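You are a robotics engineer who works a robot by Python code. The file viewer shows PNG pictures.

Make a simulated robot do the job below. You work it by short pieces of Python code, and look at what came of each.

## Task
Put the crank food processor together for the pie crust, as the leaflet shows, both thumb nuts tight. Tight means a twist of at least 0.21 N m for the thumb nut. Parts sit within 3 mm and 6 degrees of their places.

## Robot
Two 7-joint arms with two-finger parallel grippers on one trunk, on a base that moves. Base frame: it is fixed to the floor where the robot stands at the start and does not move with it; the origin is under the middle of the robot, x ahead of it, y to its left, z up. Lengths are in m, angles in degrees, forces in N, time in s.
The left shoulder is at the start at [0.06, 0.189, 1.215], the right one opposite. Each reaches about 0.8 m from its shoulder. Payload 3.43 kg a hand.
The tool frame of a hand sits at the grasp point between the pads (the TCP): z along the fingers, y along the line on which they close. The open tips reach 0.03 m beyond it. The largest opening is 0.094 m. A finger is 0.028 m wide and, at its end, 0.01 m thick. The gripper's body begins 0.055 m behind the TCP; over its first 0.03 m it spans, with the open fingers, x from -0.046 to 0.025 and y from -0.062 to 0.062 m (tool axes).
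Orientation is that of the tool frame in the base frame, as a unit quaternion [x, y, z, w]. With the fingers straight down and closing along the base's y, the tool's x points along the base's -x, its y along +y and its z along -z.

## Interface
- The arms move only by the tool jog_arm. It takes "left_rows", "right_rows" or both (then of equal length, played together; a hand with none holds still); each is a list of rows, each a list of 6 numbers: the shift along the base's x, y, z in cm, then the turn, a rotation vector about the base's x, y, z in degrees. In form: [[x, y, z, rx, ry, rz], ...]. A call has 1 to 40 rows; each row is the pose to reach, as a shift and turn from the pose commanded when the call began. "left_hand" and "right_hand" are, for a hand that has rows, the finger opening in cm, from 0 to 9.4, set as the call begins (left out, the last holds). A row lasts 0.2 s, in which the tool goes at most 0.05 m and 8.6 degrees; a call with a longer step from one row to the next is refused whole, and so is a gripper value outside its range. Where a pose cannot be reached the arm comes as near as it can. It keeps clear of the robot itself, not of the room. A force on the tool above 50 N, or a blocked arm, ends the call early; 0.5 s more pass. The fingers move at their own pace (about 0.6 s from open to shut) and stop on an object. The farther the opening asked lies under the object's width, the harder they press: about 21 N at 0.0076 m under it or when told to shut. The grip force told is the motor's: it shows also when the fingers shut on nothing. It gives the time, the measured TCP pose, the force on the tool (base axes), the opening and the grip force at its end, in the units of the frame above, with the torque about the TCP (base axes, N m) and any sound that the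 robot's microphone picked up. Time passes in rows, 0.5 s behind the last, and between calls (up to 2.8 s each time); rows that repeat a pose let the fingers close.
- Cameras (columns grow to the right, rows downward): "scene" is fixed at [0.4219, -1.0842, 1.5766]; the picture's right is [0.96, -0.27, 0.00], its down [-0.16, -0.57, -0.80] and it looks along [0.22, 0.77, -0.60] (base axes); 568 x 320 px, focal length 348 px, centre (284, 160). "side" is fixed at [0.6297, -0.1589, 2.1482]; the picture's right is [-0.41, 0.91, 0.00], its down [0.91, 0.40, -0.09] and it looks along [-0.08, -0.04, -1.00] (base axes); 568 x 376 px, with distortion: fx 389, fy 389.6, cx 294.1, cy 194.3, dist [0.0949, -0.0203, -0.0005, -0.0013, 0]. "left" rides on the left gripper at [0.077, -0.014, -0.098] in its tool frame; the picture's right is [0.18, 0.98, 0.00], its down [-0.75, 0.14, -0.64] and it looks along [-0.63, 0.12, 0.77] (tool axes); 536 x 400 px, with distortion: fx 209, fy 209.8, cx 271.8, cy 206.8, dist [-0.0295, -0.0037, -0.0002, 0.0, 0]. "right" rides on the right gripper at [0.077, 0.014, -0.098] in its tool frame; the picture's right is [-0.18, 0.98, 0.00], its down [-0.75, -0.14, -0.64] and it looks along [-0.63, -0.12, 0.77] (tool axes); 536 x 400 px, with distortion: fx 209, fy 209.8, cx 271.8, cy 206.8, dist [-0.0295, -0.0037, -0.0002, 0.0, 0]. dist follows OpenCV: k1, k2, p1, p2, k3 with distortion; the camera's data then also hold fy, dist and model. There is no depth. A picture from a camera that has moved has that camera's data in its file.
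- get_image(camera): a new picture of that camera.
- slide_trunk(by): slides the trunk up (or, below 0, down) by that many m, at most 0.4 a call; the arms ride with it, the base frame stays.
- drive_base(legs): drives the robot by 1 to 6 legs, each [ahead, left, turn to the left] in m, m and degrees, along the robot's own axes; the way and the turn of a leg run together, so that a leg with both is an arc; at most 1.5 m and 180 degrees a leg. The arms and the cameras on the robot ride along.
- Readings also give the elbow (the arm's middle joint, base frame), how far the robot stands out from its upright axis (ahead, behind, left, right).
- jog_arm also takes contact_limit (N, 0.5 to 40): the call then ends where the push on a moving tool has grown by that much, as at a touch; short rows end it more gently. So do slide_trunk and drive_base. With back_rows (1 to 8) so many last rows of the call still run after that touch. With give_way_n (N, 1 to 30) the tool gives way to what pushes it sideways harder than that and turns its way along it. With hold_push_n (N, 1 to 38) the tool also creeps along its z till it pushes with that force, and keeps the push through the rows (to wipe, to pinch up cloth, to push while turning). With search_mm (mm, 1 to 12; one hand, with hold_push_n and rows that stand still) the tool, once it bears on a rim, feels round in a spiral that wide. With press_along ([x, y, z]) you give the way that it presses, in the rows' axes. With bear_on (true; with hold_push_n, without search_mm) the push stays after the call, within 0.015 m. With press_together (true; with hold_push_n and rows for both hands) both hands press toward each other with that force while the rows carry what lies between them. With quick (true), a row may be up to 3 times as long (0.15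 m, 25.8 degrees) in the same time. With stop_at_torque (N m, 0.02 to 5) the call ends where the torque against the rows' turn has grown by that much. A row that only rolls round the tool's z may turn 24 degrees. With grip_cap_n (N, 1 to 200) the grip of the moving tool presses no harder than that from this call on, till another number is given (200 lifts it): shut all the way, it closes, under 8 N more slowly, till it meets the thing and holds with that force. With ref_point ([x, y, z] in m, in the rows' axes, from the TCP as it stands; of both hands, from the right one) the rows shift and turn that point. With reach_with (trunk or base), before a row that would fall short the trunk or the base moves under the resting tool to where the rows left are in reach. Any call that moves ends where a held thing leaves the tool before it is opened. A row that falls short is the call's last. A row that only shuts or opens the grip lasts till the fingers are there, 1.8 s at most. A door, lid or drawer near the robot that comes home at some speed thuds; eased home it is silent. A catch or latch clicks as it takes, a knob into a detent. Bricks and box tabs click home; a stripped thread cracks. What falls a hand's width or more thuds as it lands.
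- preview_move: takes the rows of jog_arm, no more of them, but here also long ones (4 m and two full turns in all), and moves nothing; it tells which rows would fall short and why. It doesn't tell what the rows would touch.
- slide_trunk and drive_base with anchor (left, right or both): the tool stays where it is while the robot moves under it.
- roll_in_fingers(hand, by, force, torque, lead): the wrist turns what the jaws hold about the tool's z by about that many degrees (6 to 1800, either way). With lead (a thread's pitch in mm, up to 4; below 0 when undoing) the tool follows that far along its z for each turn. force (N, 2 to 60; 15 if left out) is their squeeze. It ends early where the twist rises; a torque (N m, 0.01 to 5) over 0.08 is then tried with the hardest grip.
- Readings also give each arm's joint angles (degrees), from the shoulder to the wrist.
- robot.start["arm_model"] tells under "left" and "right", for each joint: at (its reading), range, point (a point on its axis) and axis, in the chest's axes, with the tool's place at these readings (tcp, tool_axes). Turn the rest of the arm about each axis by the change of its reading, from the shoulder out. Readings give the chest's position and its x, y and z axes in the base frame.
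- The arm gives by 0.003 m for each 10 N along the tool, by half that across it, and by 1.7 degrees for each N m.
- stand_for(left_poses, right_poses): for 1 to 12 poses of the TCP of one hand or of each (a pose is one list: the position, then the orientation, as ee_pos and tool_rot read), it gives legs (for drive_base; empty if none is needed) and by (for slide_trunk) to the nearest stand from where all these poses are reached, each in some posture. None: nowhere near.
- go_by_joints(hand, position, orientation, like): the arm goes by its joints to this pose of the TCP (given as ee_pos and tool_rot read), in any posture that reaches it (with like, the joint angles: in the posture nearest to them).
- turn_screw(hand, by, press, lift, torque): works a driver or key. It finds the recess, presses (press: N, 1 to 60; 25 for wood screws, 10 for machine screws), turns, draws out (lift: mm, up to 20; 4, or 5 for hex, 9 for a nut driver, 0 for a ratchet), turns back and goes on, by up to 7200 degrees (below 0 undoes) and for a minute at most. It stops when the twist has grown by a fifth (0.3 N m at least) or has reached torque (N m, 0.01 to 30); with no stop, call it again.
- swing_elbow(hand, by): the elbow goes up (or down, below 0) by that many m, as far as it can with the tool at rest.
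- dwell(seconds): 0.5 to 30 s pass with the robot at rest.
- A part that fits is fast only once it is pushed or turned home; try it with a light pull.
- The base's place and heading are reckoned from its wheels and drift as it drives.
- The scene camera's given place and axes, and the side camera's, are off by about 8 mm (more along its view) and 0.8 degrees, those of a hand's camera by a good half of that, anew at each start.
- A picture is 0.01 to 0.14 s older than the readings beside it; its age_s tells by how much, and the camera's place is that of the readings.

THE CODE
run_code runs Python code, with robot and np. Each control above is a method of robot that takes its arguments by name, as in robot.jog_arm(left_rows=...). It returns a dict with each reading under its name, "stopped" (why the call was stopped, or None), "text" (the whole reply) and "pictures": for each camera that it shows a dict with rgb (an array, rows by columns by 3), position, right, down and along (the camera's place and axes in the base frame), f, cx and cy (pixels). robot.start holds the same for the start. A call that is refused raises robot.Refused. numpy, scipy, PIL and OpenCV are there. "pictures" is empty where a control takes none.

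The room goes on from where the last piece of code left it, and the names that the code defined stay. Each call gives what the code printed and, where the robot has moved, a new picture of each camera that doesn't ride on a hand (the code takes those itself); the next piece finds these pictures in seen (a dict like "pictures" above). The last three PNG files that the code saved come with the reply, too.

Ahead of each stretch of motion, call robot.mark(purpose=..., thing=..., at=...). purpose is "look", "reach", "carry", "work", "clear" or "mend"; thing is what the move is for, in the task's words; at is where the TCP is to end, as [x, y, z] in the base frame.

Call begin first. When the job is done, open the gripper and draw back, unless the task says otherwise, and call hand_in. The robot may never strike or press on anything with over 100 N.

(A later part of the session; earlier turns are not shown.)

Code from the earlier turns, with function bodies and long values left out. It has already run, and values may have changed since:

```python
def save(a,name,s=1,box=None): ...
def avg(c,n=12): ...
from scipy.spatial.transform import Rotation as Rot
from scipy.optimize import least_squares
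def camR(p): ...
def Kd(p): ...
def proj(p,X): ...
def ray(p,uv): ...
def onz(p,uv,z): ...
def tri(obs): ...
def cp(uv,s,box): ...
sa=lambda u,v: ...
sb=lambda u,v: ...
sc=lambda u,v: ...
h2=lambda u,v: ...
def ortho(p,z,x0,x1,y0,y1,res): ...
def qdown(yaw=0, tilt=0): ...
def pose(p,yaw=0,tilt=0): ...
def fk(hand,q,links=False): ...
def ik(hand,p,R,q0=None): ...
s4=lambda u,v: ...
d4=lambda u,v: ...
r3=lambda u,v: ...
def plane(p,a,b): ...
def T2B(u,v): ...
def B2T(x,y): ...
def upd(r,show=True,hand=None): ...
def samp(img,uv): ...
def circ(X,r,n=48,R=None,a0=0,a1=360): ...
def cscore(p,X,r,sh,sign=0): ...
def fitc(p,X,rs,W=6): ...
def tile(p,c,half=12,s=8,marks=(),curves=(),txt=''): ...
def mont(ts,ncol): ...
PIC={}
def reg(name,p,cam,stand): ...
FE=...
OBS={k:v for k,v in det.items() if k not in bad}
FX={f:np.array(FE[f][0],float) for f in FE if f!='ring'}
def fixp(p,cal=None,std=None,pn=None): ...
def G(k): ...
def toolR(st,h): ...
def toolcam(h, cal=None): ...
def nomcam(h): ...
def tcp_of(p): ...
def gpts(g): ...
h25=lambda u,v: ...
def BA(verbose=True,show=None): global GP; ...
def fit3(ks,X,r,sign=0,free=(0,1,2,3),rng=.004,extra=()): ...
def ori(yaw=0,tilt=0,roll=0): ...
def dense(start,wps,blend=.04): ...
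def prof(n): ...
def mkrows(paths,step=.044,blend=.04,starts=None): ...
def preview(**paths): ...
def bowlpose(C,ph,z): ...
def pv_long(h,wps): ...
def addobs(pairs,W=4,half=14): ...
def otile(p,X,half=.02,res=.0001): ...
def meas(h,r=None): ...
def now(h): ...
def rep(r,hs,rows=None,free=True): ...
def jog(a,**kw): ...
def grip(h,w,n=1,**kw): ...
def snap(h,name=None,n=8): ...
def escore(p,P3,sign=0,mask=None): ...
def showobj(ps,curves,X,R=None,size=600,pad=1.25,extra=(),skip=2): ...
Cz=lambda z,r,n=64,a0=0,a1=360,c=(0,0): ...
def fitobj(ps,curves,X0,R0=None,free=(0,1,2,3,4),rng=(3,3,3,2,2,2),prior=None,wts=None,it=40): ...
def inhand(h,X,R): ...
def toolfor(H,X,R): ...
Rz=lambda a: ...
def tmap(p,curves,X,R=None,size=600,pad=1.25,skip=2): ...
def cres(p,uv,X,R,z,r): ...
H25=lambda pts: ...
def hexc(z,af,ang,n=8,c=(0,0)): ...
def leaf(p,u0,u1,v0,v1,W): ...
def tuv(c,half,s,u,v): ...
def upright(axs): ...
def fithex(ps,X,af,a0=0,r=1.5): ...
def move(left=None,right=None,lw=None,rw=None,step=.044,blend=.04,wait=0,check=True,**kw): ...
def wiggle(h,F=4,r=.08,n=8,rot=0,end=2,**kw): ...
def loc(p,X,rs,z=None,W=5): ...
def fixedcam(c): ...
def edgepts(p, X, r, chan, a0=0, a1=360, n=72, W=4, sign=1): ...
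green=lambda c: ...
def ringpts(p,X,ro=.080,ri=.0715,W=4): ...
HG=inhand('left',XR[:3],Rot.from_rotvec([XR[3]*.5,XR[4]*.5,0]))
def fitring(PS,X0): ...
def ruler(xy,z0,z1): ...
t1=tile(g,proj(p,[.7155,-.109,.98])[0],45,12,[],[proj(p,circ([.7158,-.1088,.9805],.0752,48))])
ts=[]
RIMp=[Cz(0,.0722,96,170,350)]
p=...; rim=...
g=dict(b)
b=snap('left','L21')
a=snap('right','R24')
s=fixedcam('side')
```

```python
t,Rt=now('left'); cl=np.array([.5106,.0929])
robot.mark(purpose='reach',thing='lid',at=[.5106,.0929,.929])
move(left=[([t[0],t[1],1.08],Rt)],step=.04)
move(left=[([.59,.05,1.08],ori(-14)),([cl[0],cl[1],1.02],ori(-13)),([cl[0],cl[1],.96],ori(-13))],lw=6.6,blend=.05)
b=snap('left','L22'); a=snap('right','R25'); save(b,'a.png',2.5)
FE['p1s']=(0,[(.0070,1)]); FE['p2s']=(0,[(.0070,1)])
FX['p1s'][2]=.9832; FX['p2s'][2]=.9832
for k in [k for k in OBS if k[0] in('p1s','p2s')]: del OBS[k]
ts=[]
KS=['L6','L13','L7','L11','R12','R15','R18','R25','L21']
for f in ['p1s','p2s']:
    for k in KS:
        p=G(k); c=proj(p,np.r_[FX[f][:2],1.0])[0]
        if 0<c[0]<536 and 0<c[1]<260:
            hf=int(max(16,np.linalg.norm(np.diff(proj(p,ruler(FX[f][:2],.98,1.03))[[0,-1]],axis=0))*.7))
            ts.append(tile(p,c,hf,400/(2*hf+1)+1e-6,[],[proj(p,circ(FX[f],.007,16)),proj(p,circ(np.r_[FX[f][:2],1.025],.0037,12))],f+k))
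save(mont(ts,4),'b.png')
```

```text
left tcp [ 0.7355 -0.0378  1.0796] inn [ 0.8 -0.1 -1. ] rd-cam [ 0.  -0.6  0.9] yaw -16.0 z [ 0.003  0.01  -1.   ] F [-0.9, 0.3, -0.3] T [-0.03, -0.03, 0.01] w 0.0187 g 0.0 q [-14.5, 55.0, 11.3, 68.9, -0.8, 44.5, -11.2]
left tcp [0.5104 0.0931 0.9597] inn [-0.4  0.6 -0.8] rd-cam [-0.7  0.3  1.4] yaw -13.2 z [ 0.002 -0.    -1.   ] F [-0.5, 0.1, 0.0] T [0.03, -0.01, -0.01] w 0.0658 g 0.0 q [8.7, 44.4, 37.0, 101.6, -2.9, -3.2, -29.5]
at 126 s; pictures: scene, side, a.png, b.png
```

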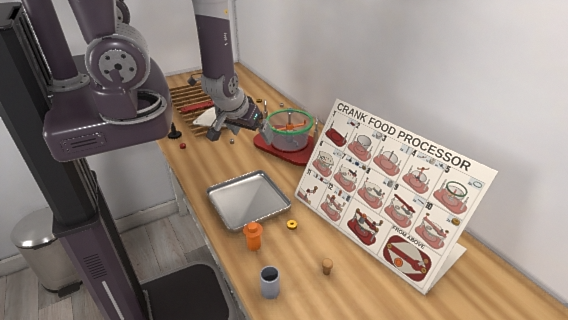

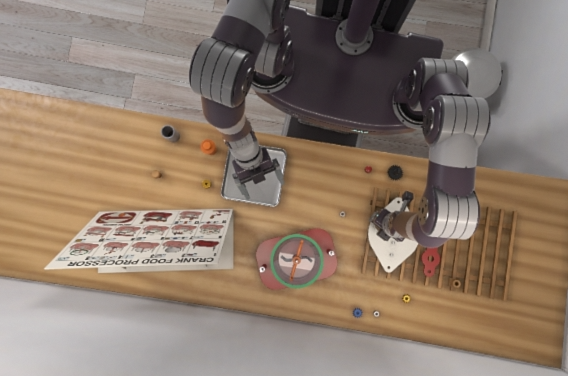

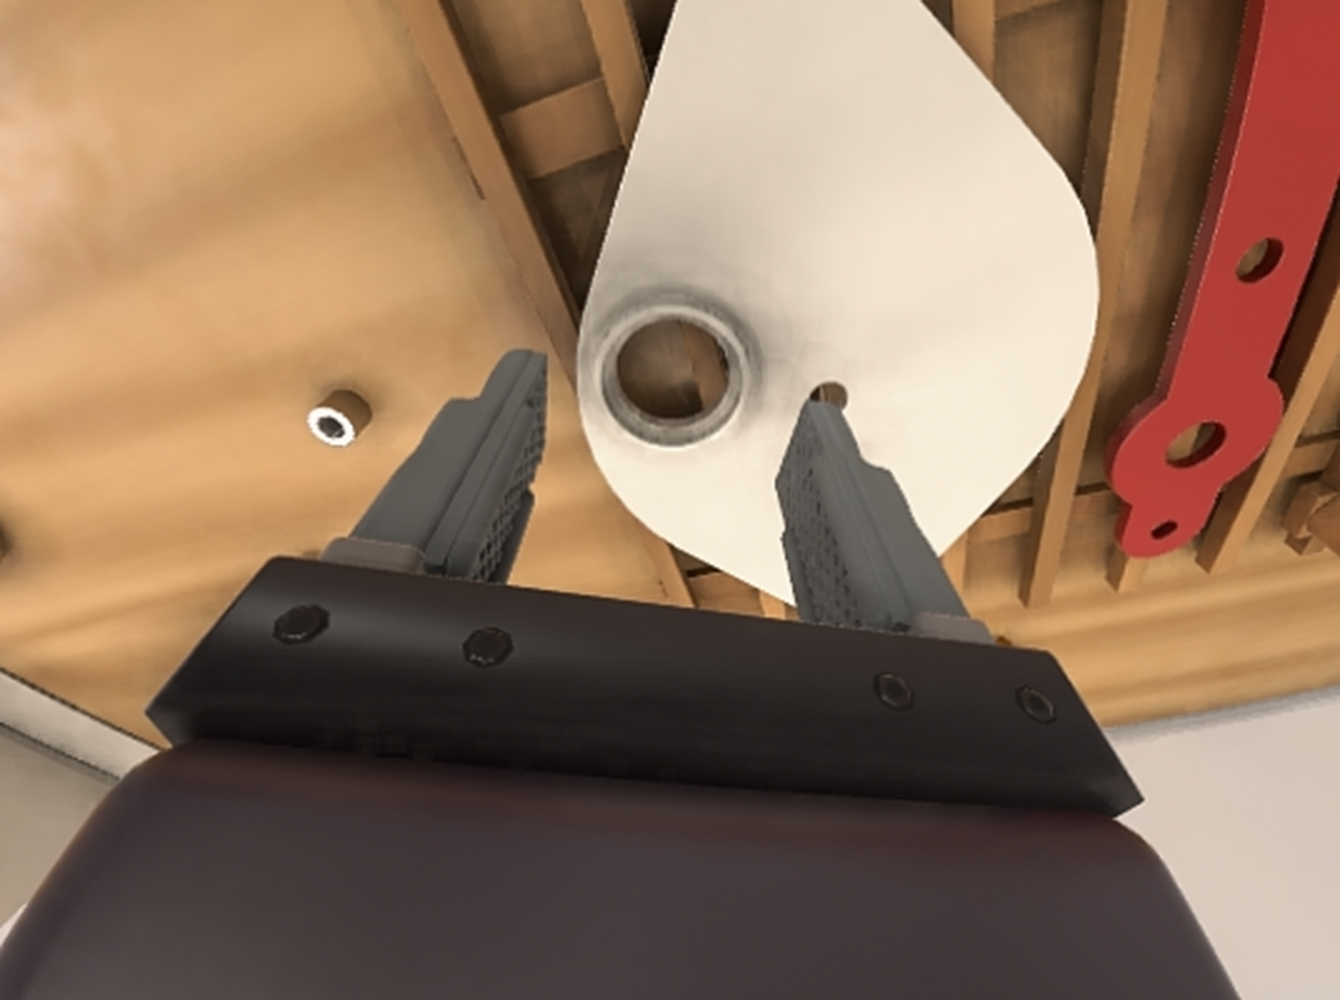

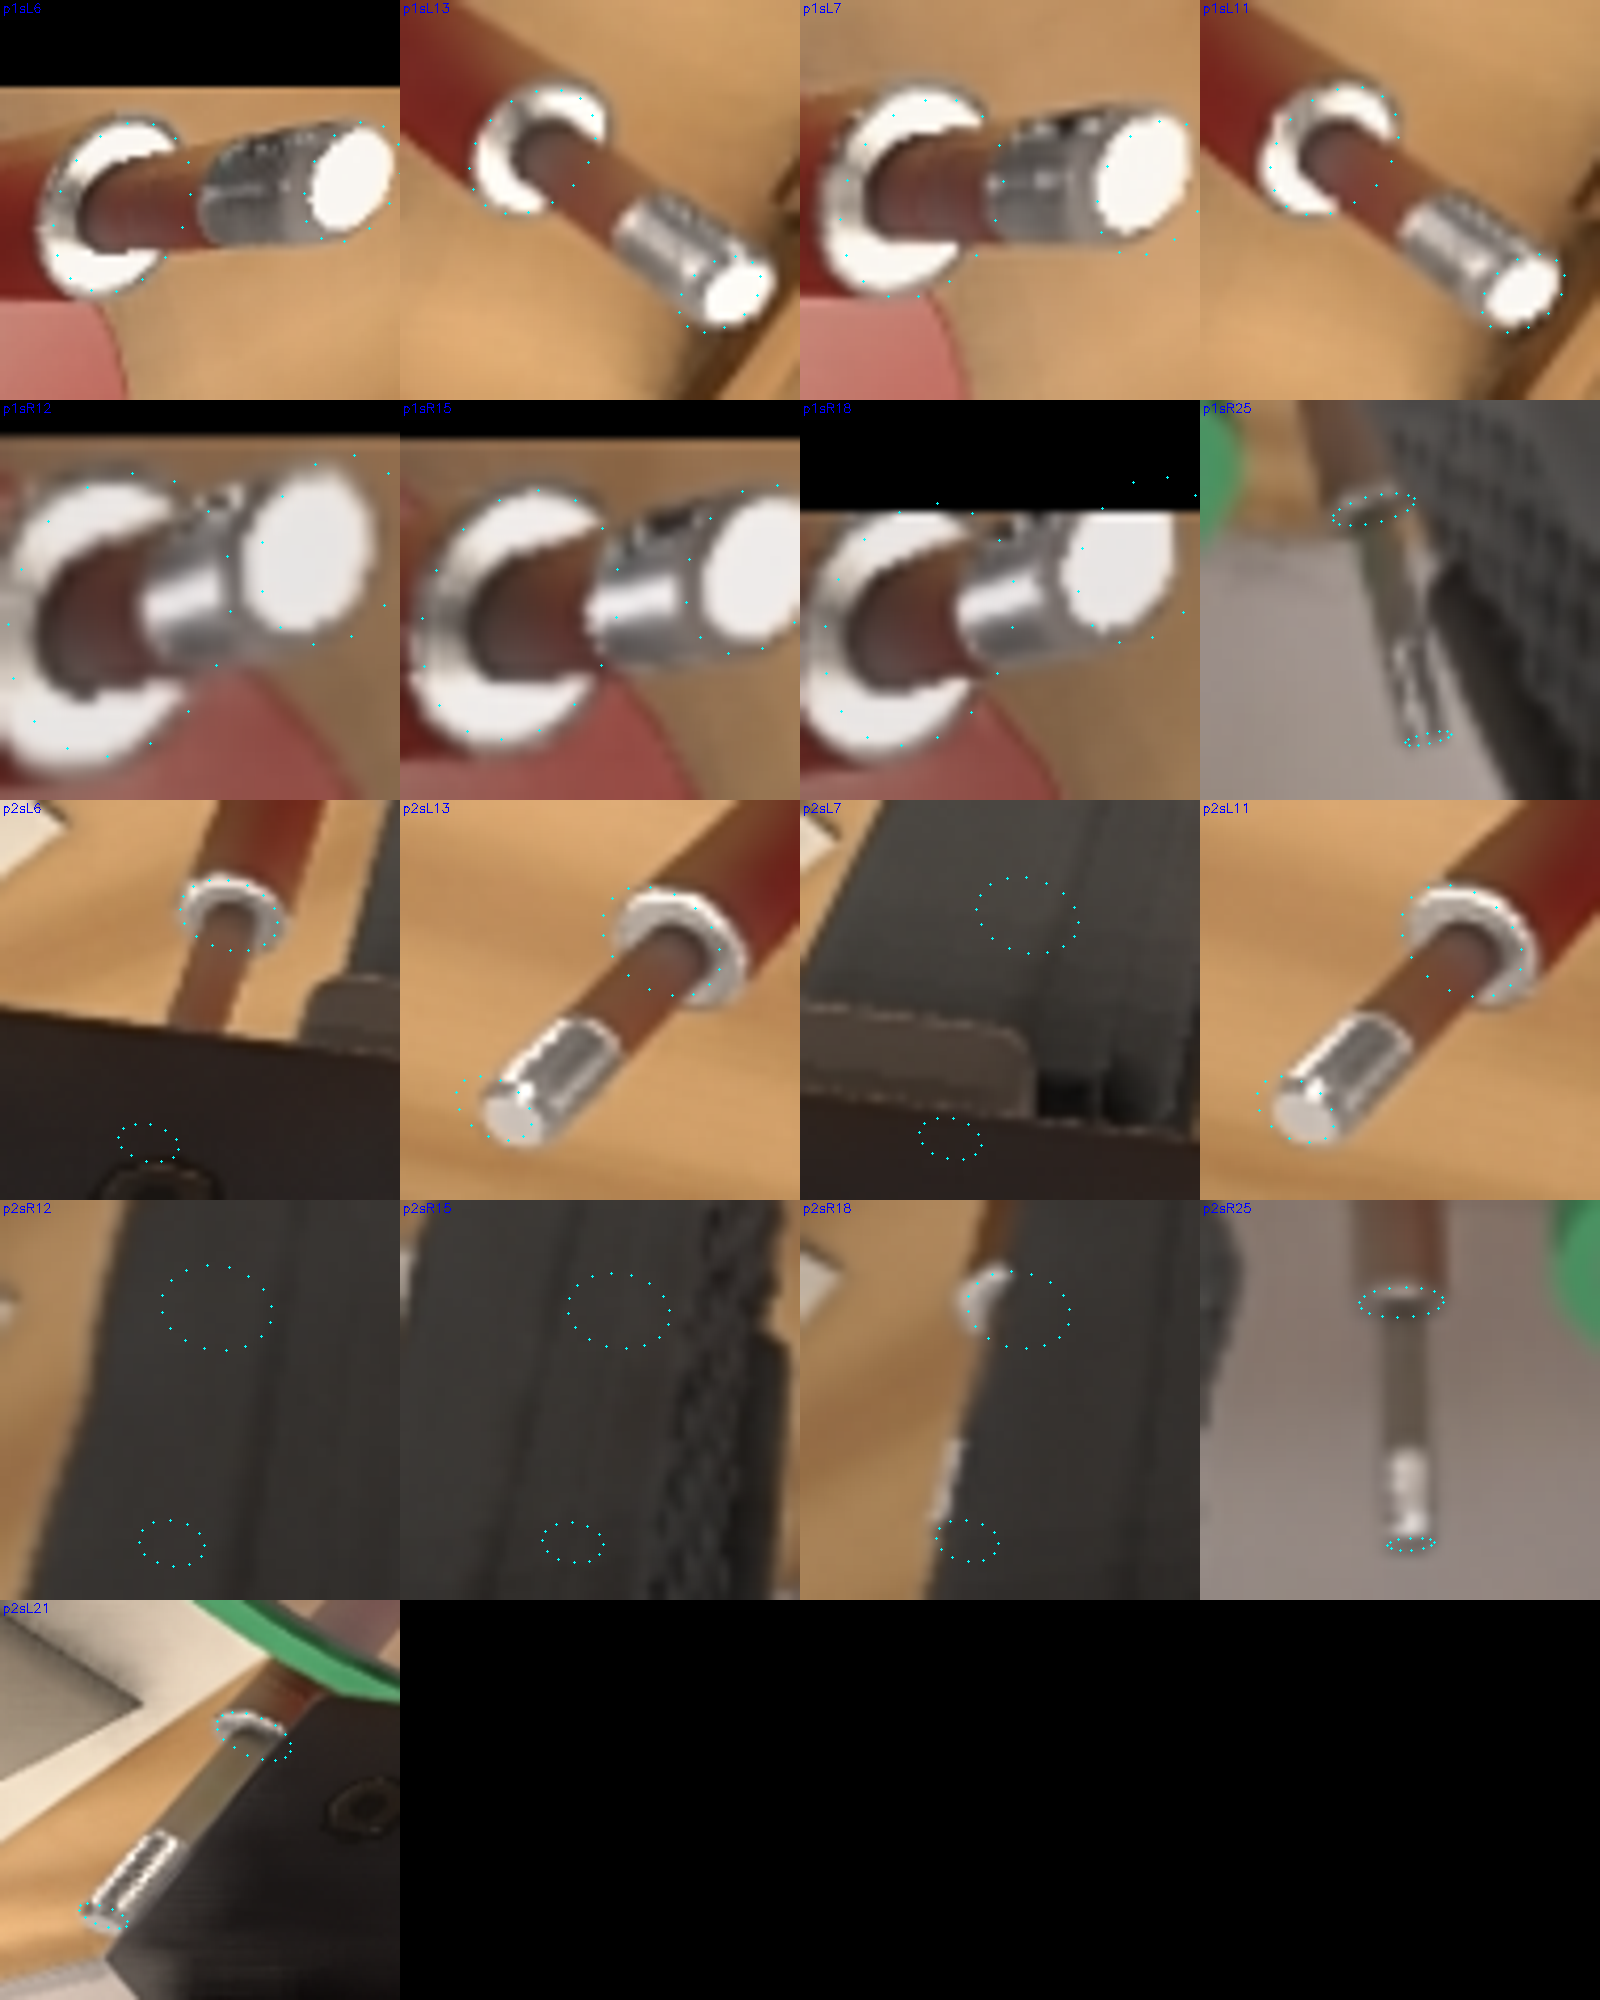

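```python
FE['p1t']=(0,[(.0030,1)]); FE['p2t']=(0,[(.0030,0)]); FX['p1t']=np.r_[FX['p1s'][:2],1.025]; FX['p2t']=np.r_[FX['p2s'][:2],1.025]
FE['p1s']=(0,[(.0072,1)]); FE['p2s']=(0,[(.0072,0)])
FE['brc']=(0,[(.0058,0)]); FX['brc']=onz(G('L22'),h25(1258,259),.8985)
M=addobs({'L6':['p1s','p2s','p1t'],'L13':['p1s','p2s','p1t','p2t','blue','spB','ygear','lh2','lhc'],'L11':['p1s','p2s','p1t','p2t','blue','spB','ygear','lh2','lhc'],'L7':['p1s','p1t','blue','spB'],'R12':['p1s','p1t','blue','nutB'],'R15':['p1s','blue','nutB'],'L21':['blue','spB'],'L22':['spA','brh','br2','brc'],'L14':['brh','br2','brc'],'L2':['brc'],'R25':['spA']},W=3)
save(M,'a.png')
def postuv(k,f,u,v,hf=None):
    p=G(k); c=proj(p,np.r_[FX[f][:2],1.0])[0]; hf=int(max(16,np.linalg.norm(np.diff(proj(p,ruler(FX[f][:2],.98,1.03))[[0,-1]],axis=0))*.7))
    return tuv(c,hf,400/(2*hf+1),u,v)
OBS['p1s','R25']=postuv('R25','p1s',1368-1200,506-400); OBS['p1t','R25']=postuv('R25','p1s',1423-1200,743-400)
OBS['p2s','R25']=postuv('R25','p2s',1403-1200,1303-1200); OBS['p2t','R25']=postuv('R25','p2s',1411-1200,1549-1200)
OBS['p2t','L21']=postuv('L21','p2s',103,1922-1600)
import time; t0=time.time(); BA(show=['p1s','p1t','p2s','p2t','blue','spB','ygear','lh1','lh2','lhc','spA','br1','brc','brh','br2','nutA','nutB']); print(time.time()-t0)
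print(np.linalg.norm(FX['p1t']-FX['p2t']),np.linalg.norm(FX['lh1']-FX['lh2']),np.linalg.norm(FX['br1']-FX['br2']))
```

```text
rms 0.15440870673749366 big []
side [-0.9  5.2 -2.3] [ 0.19 -0.25  0.03] +- [3.6 4.2 1.3] [0.19 0.15 0.08]
scene [-0.1  0.9 11.5] [ 0.01 -0.16 -0.18] +- [2.9 3.  3.3] [0.15 0.15 0.18]
left [2.1 3.9 8.2] [-0.57 -0.06 -0.09] +- [0.2 0.4 0.8] [0.07 0.05 0.04]
right [-3.6 -2.5  0.8] [-0.4  -0.33 -0.09] +- [0.2 0.4 0.8] [0.07 0.05 0.05]
stands {0: array([-0.0009,  0.0008, -0.0034]), 1: array([0., 0., 0.])} grip [ 0.0136  0.0472  0.0298  0.0234 -0.0621  0.0217  0.0397]
pose noise [0.3137 0.2221 0.2443 0.7342 1.1265 0.9332]
p1s [ 0.6538 -0.0242  0.9826] [0.4 0.4 1. ]
p1t [ 0.6534 -0.0245  1.0266] [0.4 0.4 0.9]
p2s [ 0.7778 -0.1917  0.9836] [0.6 0.4 0.9]
p2t [ 0.7786 -0.1919  1.0262] [0.5 0.4 0.9]
blue [0.793  0.1351 0.8867] [0.5 0.5 1. ]
spB [0.7709 0.1892 0.8902] [0.5 0.5 0.9]
ygear [0.6896 0.2583 0.8861] [0.5 0.4 0.9]
lh1 [0.4189 0.1181 0.8987] [0.5 0.5 1. ]
lh2 [0.6234 0.1685 0.8981] [0.5 0.4 0.9]
lhc [0.5215 0.1435 0.8978] [0.5 0.5 1. ]
spA [ 0.5266 -0.0299  0.891 ] [0.5 0.4 0.8]
br1 [0.3797 0.2378 0.8988] [0.6 0.7 1.2]
brc [0.4814 0.2633 0.8983] [0.5 0.4 0.9]
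brh [0.5439 0.2783 0.8984] [0.5 0.3 0.9]
br2 [0.5836 0.288  0.8987] [0.5 0.4 0.9]
nutA [0.3002 0.1912 0.8907] [0.6 0.8 1.5]
nutB [ 0.6139 -0.4729  0.8914] [0.5 0.4 0.9]
6.636185646057129
0.2090290780564682 0.21059094870872067 0.21001993845565065
at 126 s; pictures: a.png
```

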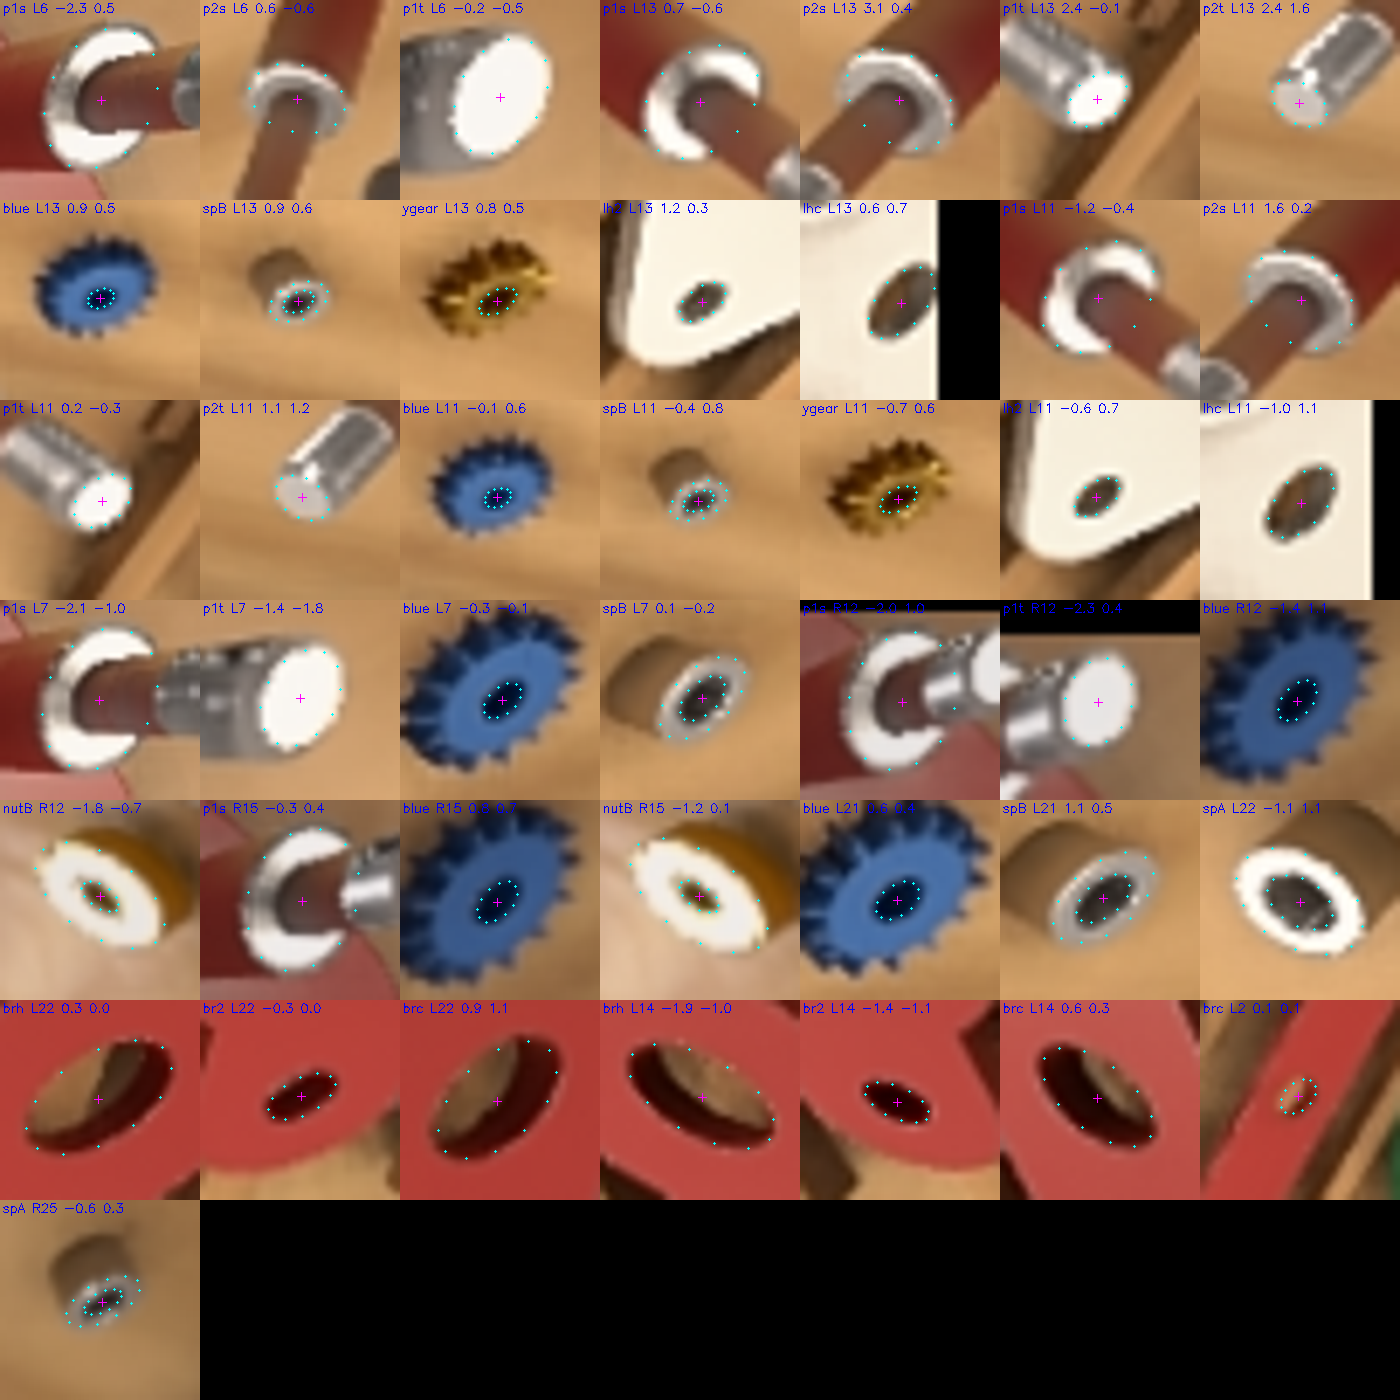

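```python
p=G('L22')
COL=[Cz(0.006,.0238,64),Cz(0.006,.0208,64),Cz(0,.0172,64)]
best=None
for hz in [.004,.005,.006,.007]:
  for ro in [.023,.0235,.024,.0245]:
    C_=[Cz(hz,ro),Cz(hz,ro-.003),Cz(0,.0172)]
    X,_=fitobj([p,G('L13'),G('R3')],C_,[.5106,.0929,.8982],free=(0,1),rng=(2,2,0,0,0,0),it=8); sc_=sum(escore(q,c+X) for q in [p,G('L13'),G('R3')] for c in C_[:2])
    if best is None or sc_>best[0]: best=(sc_,hz,ro,X,C_)
print(best[:4]); Xc=best[3]; COL=best[4]
save(mont(showobj([p,G('L13'),G('R3')],COL+[Cz(0,best[2])],Xc,size=550,pad=1.3),3),'a.png')
```

```text
(np.float64(47.02367546839622), 0.005, 0.0235, array([0.511 , 0.094 , 0.8982]))
at 126 s; pictures: a.png
```

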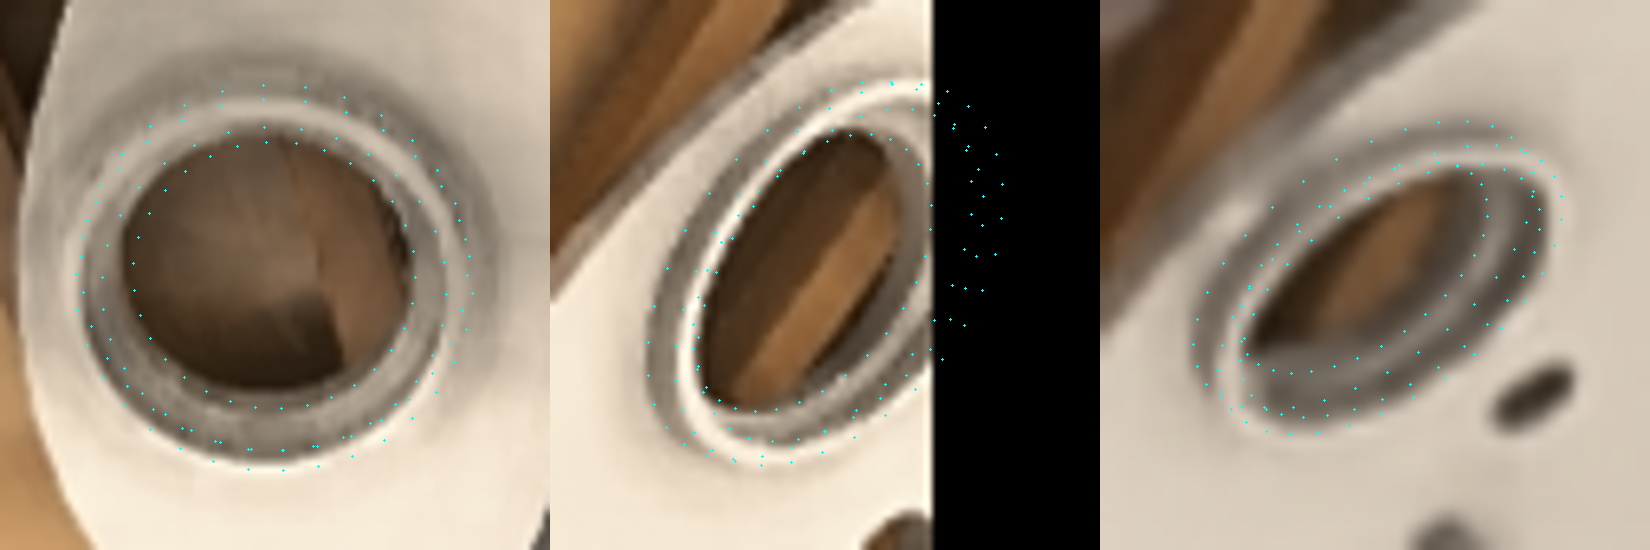

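```python
cl=np.array([.5107,.0933])
move(left=[([cl[0],cl[1],.938],ori(-52))],lw=5.8)
move(left=[([cl[0],cl[1],.924],ori(-52))],step=.003,contact_limit=2.5)
jog({'left_rows':[[0,0,-.08,0,0,0]]*3,'left_hand':0})
b=snap('left','L23'); save(b,'a.png',2.5)
```

```text
left tcp [0.5107 0.0937 0.9378] inn [ 0.1  1.  -0.5] rd-cam [-2.5 -1.2  1.1] yaw -52.0 z [ 0.002  0.    -1.   ] F [0.6, 0.5, 0.0] T [-0.01, -0.03, 0.01] w 0.0579 g 0.1 q [8.7, 46.4, 42.5, 94.2, -1.0, -3.5, -69.9]
left tcp [0.5094 0.0948 0.9321] inn None rd-cam [-1.4  0.6  1.1] yaw -51.8 z [ 0.004  0.001 -1.   ] F [0.4, -0.3, 0.0] T [0.0, 0.04, -0.02] w 0.0579 g 0.1 q [8.6, 47.5, 42.7, 93.3, -0.7, -3.8, -70.0]
STOPPED: stopped in row 5 (left hand): the force on the tool changed by as much as was asked; the commanded pose now lies on the row's line, as far along as the tool got
left tcp [0.5093 0.0949 0.9317] inn [-0.2  0.2  1. ] rd-cam [-1.   0.6  0.7] yaw -52.0 z [ 0.003  0.    -1.   ] F [-0.1, -0.65, 2.5] T [0.06, -0.04, -0.03] w 0.047 g 21.4 q [8.7, 47.6, 42.6, 93.2, -0.7, -3.6, -70.5]
at 131 s; pictures: scene, side, a.png
```

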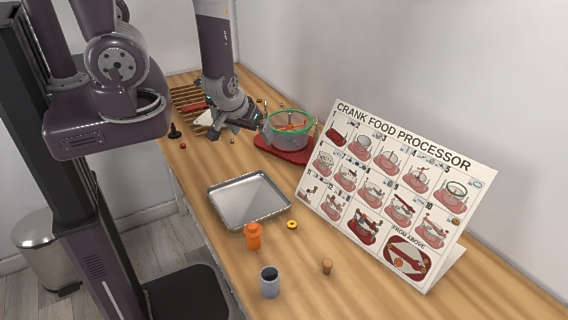

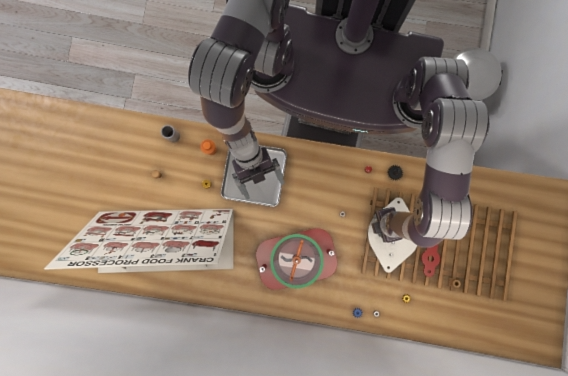

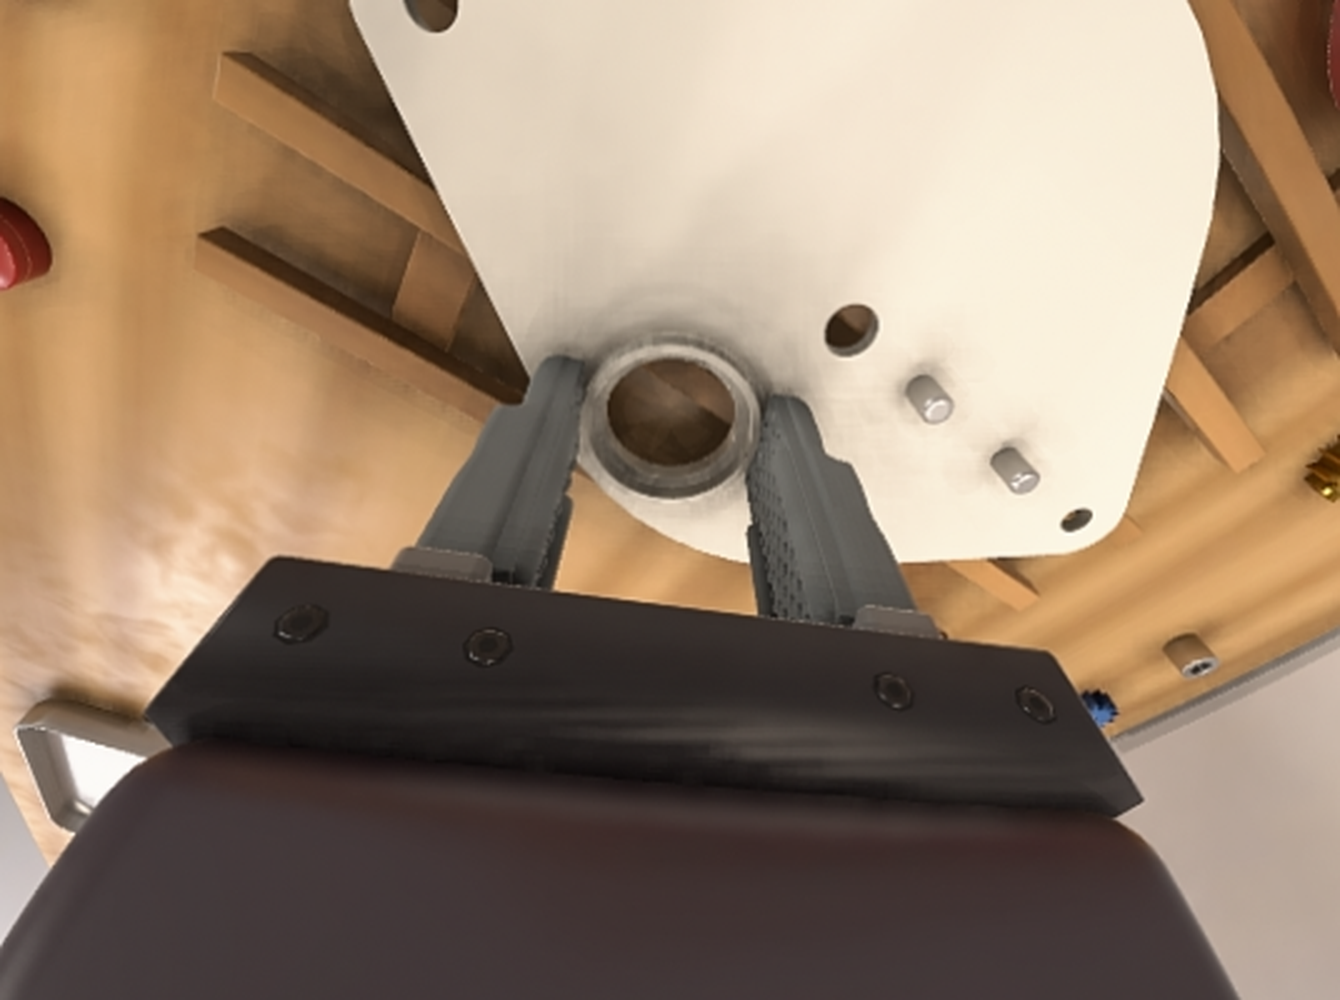

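```python
LIDC=[Cz(0,.0046,32,c=(-.105,0)),Cz(0,.0046,32,c=(.105,0)),Cz(0,.0060,32),Cz(0,.0172,48,c=(-.0225,-.0462),a0=200,a1=300)]
def lidobs(p,X,R,W=3):
    out={}
    for nm,c,r in [('h1',-.105,.0046),('c',0,.006),('h2',.105,.0046)]:
        Y=X+R.apply([c,0,0]); q=proj(p,Y)[0]
        if -2<q[0]<536 and -2<q[1]<300: out[nm]=(np.array([c,0,0.]),fitc(p,Y,[(r,-1)],W)[0])
    return out
def fitlid(obs,X,R,free=(0,1,2,3,4,5),sig=None):
    free=list(free)
    def ps(d):
        v=np.zeros(6); v[free]=d; return X+v[:3]*1e-3,Rot.from_rotvec(v[3:],degrees=True)*R
    def f(d):
        Y,Q=ps(d); r=[(proj(p,Y+Q.apply(m))[0]-uv)/.3 for p,m,uv in obs]
        return np.concatenate(r+[d/(np.array(sig or [3,3,3,2,2,2])[free])])
    s_=least_squares(f,np.zeros(len(free))); print('res px',np.round(s_.fun[:2*len(obs)]*.3,1)); return ps(s_.x)
XL=(FX['lh1']+FX['lh2'])/2; XL[2]=.8982; RL=Rz(13.85)
o=lidobs(b,XL,RL,5); ob=[(b,m,uv) for m,uv in o.values()]
XL1,RL1=fitlid(ob,XL,RL,(0,1,2,5)); print(XL1,RL1.as_rotvec(degrees=True))
for nm,uv in [('pin1',(937,408)),('pin2',(1023,482))]:
    for hz in [.010,.011,.012,.013]: print(nm,hz,RL1.inv().apply(onz(b,h25(*uv),XL1[2]+hz)-XL1))
HL=inhand('left',XL1,RL1); o0=o
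ts=showobj([b],LIDC[:1],XL1,RL1,size=300,pad=2)+showobj([b],LIDC[2:3],XL1,RL1,size=300,pad=2)+showobj([b],LIDC[1:2],XL1,RL1,size=300,pad=2)
robot.mark(purpose='carry',thing='lid',at=[.666,-.117,1.022])
t,Rt=now('left')
move(left=[(t+[0,0,.05],Rt)],step=.018)
b=snap('left','L24'); a=snap('right','R26'); t,Rt=now('left'); X2,R2=t+Rt.apply(HL[0]),Rt*HL[1]
o=lidobs(b,X2,R2,5); print({k:np.round(o[k][1]-o0[k][1],2) for k in o})
ts+=showobj([b],LIDC[:1],X2,R2,size=300,pad=2)+showobj([b],LIDC[2:3],X2,R2,size=300,pad=2)+showobj([b],LIDC[1:2],X2,R2,size=300,pad=2)
save(mont(ts,3),'a.png'); save(b,'b.png',2)
```

```text
res px [ 0.1 -0.2 -0.3  0.6  0.2 -0.4]
[0.5204 0.1442 0.8988] [ 0.      0.     13.8739]
pin1 0.01 [ 0.027  -0.0001  0.01  ]
pin1 0.011 [0.0263 0.     0.011 ]
pin1 0.012 [0.0255 0.0001 0.012 ]
pin1 0.013 [0.0247 0.0002 0.013 ]
pin2 0.01 [ 0.0658 -0.0007  0.01  ]
pin2 0.011 [ 0.0647 -0.0006  0.011 ]
pin2 0.012 [ 0.0637 -0.0004  0.012 ]
pin2 0.013 [ 0.0626 -0.0003  0.013 ]
left tcp [0.5099 0.0943 0.9812] inn [ 1.3 -1.3 -1.2] rd-cam [-1.5 -1.5  1.9] yaw -52.0 z [ 0.002 -0.    -1.   ] F [0.1, -0.6, -1.2] T [-0.06, 0.01, 0.03] w 0.0469 g 20.7 q [8.5, 42.0, 37.6, 102.3, -1.2, -2.0, -69.7]
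{'h1': array([-0.01, -0.09]), 'c': array([-0.38,  0.39]), 'h2': array([0.08, 0.17])}
at 132 s; pictures: scene, side, a.png, b.png
```

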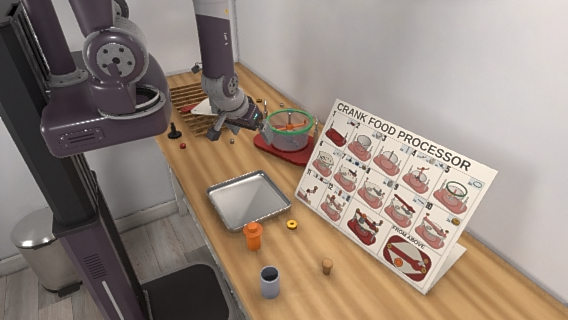

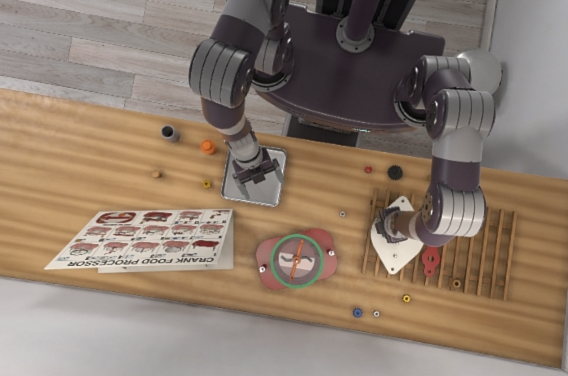

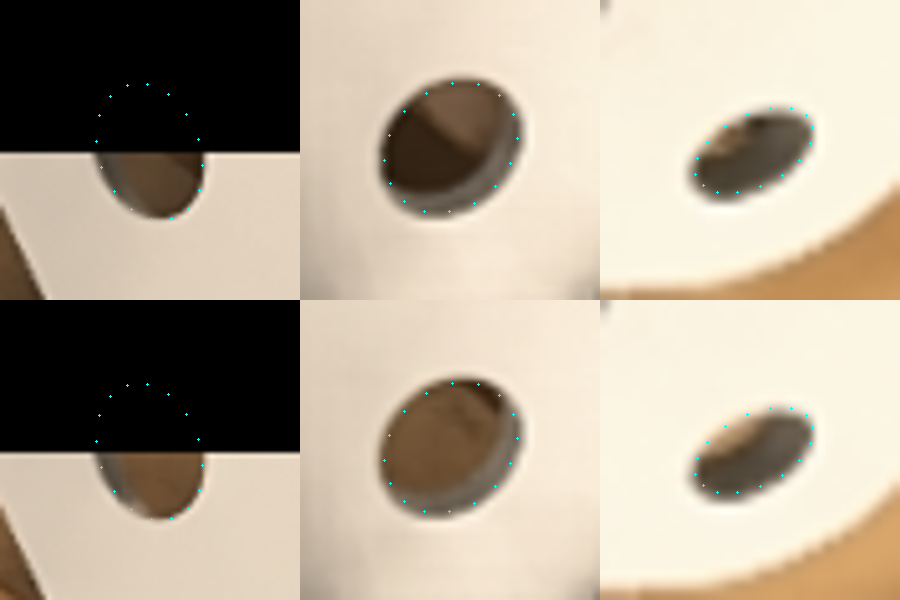

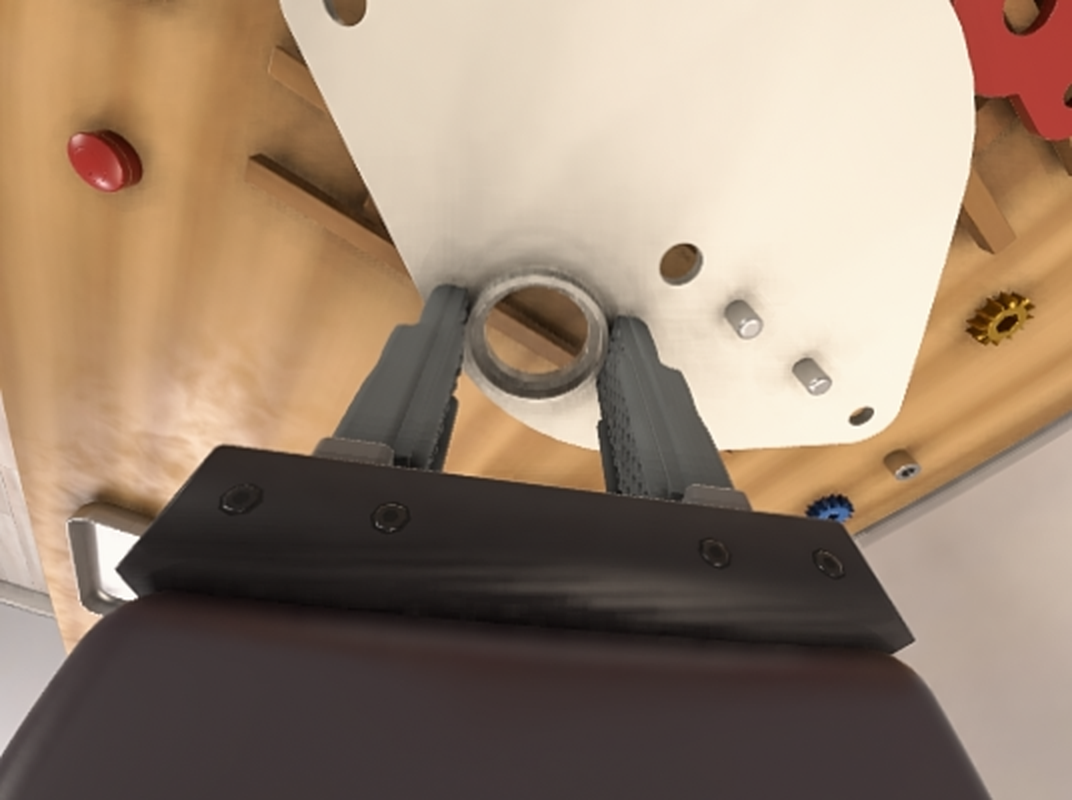

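```python
def lidobs(p,X,R,W=3):
    out={}
    for nm,c,r in [('h1',-.105,.0049),('c',0,.0066),('h2',.105,.0049)]:
        Y=X+R.apply([c,0,0]); q=proj(p,Y)[0]
        if -2<q[0]<536 and -2<q[1]<300: out[nm]=(np.array([c,0,0.]),fitc(p,Y,[(r,-1)],W)[0])
    return out
o=lidobs(b,X2,R2); X3,R3_=fitlid([(b,m,uv) for m,uv in o.values()],X2,R2,(0,1,2,5)); print(X3-X2,(R3_*R2.inv()).as_rotvec(degrees=True))
HL=inhand('left',X3,R3_); o0=o
P1=np.array([.6536,-.0243]); P2=np.array([.7784,-.1918]); PC=(P1+P2)/2; PA=np.degrees(np.arctan2(*(P2-P1)[::-1])); print(PC,PA)
move(left=[toolfor(HL,[.55,.11,1.055],Rz(2)),toolfor(HL,[.68,-.06,1.062],Rz(-45)),toolfor(HL,[*PC,1.055],Rz(PA)),toolfor(HL,[*PC,1.039],Rz(PA))],blend=.04,step=.03)
b=snap('left','L25'); a=snap('right','R27'); s=fixedcam('side'); t,Rt=now('left'); X2,R2=t+Rt.apply(HL[0]),Rt*HL[1]
o=lidobs(b,X2,R2,3); print({k:np.round(o[k][1]-o0[k][1],2) for k in o}); print(X2,R2.as_rotvec(degrees=True))
save(b,'a.png',2.5)
ts=[]
for Pq,c in [(P1,-.105),(P2,.105)]:
    Y=X2+R2.apply([c,0,0])
    for p,hf in [(a,16),(s,8),(b,16)]: ts.append(tile(p,proj(p,np.r_[Pq,1.03])[0],hf,450/(2*hf+1)+1e-6,[],[proj(p,circ(Y,.0049,12)),proj(p,circ(np.r_[Pq,1.0264],.003,8))]))
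save(mont(ts,3),'b.png'); save(tile(a,proj(a,[.716,-.108,1.0])[0],80,7),'c.png')
```

```text
res px [-0.  -0.   0.1  0.1 -0.  -0.1]
[-0.0001 -0.0001  0.0004] [-0.    -0.    -0.171]
[ 0.716 -0.108] -53.31113973750227
left tcp [ 0.6666 -0.1172  1.0711] inn [ 0.7 -0.  -1. ] rd-cam [-2.5 -0.1  0.6] yaw -118.9 z [ 0.001 -0.001 -1.   ] F [0.7, -0.6, -1.6] T [-0.02, 0.07, 0.0] w 0.0469 g 21.5 q [-25.1, 45.1, 21.2, 80.4, 0.0, 33.2, -104.0]
{'h1': array([0.58, 0.19]), 'c': array([-0.04, -0.12]), 'h2': array([0.16, 0.11])}
[ 0.7162 -0.1079  1.0386] [  0.0697   0.0525 -53.2083]
at 137 s; pictures: scene, side, a.png, b.png, c.png
```

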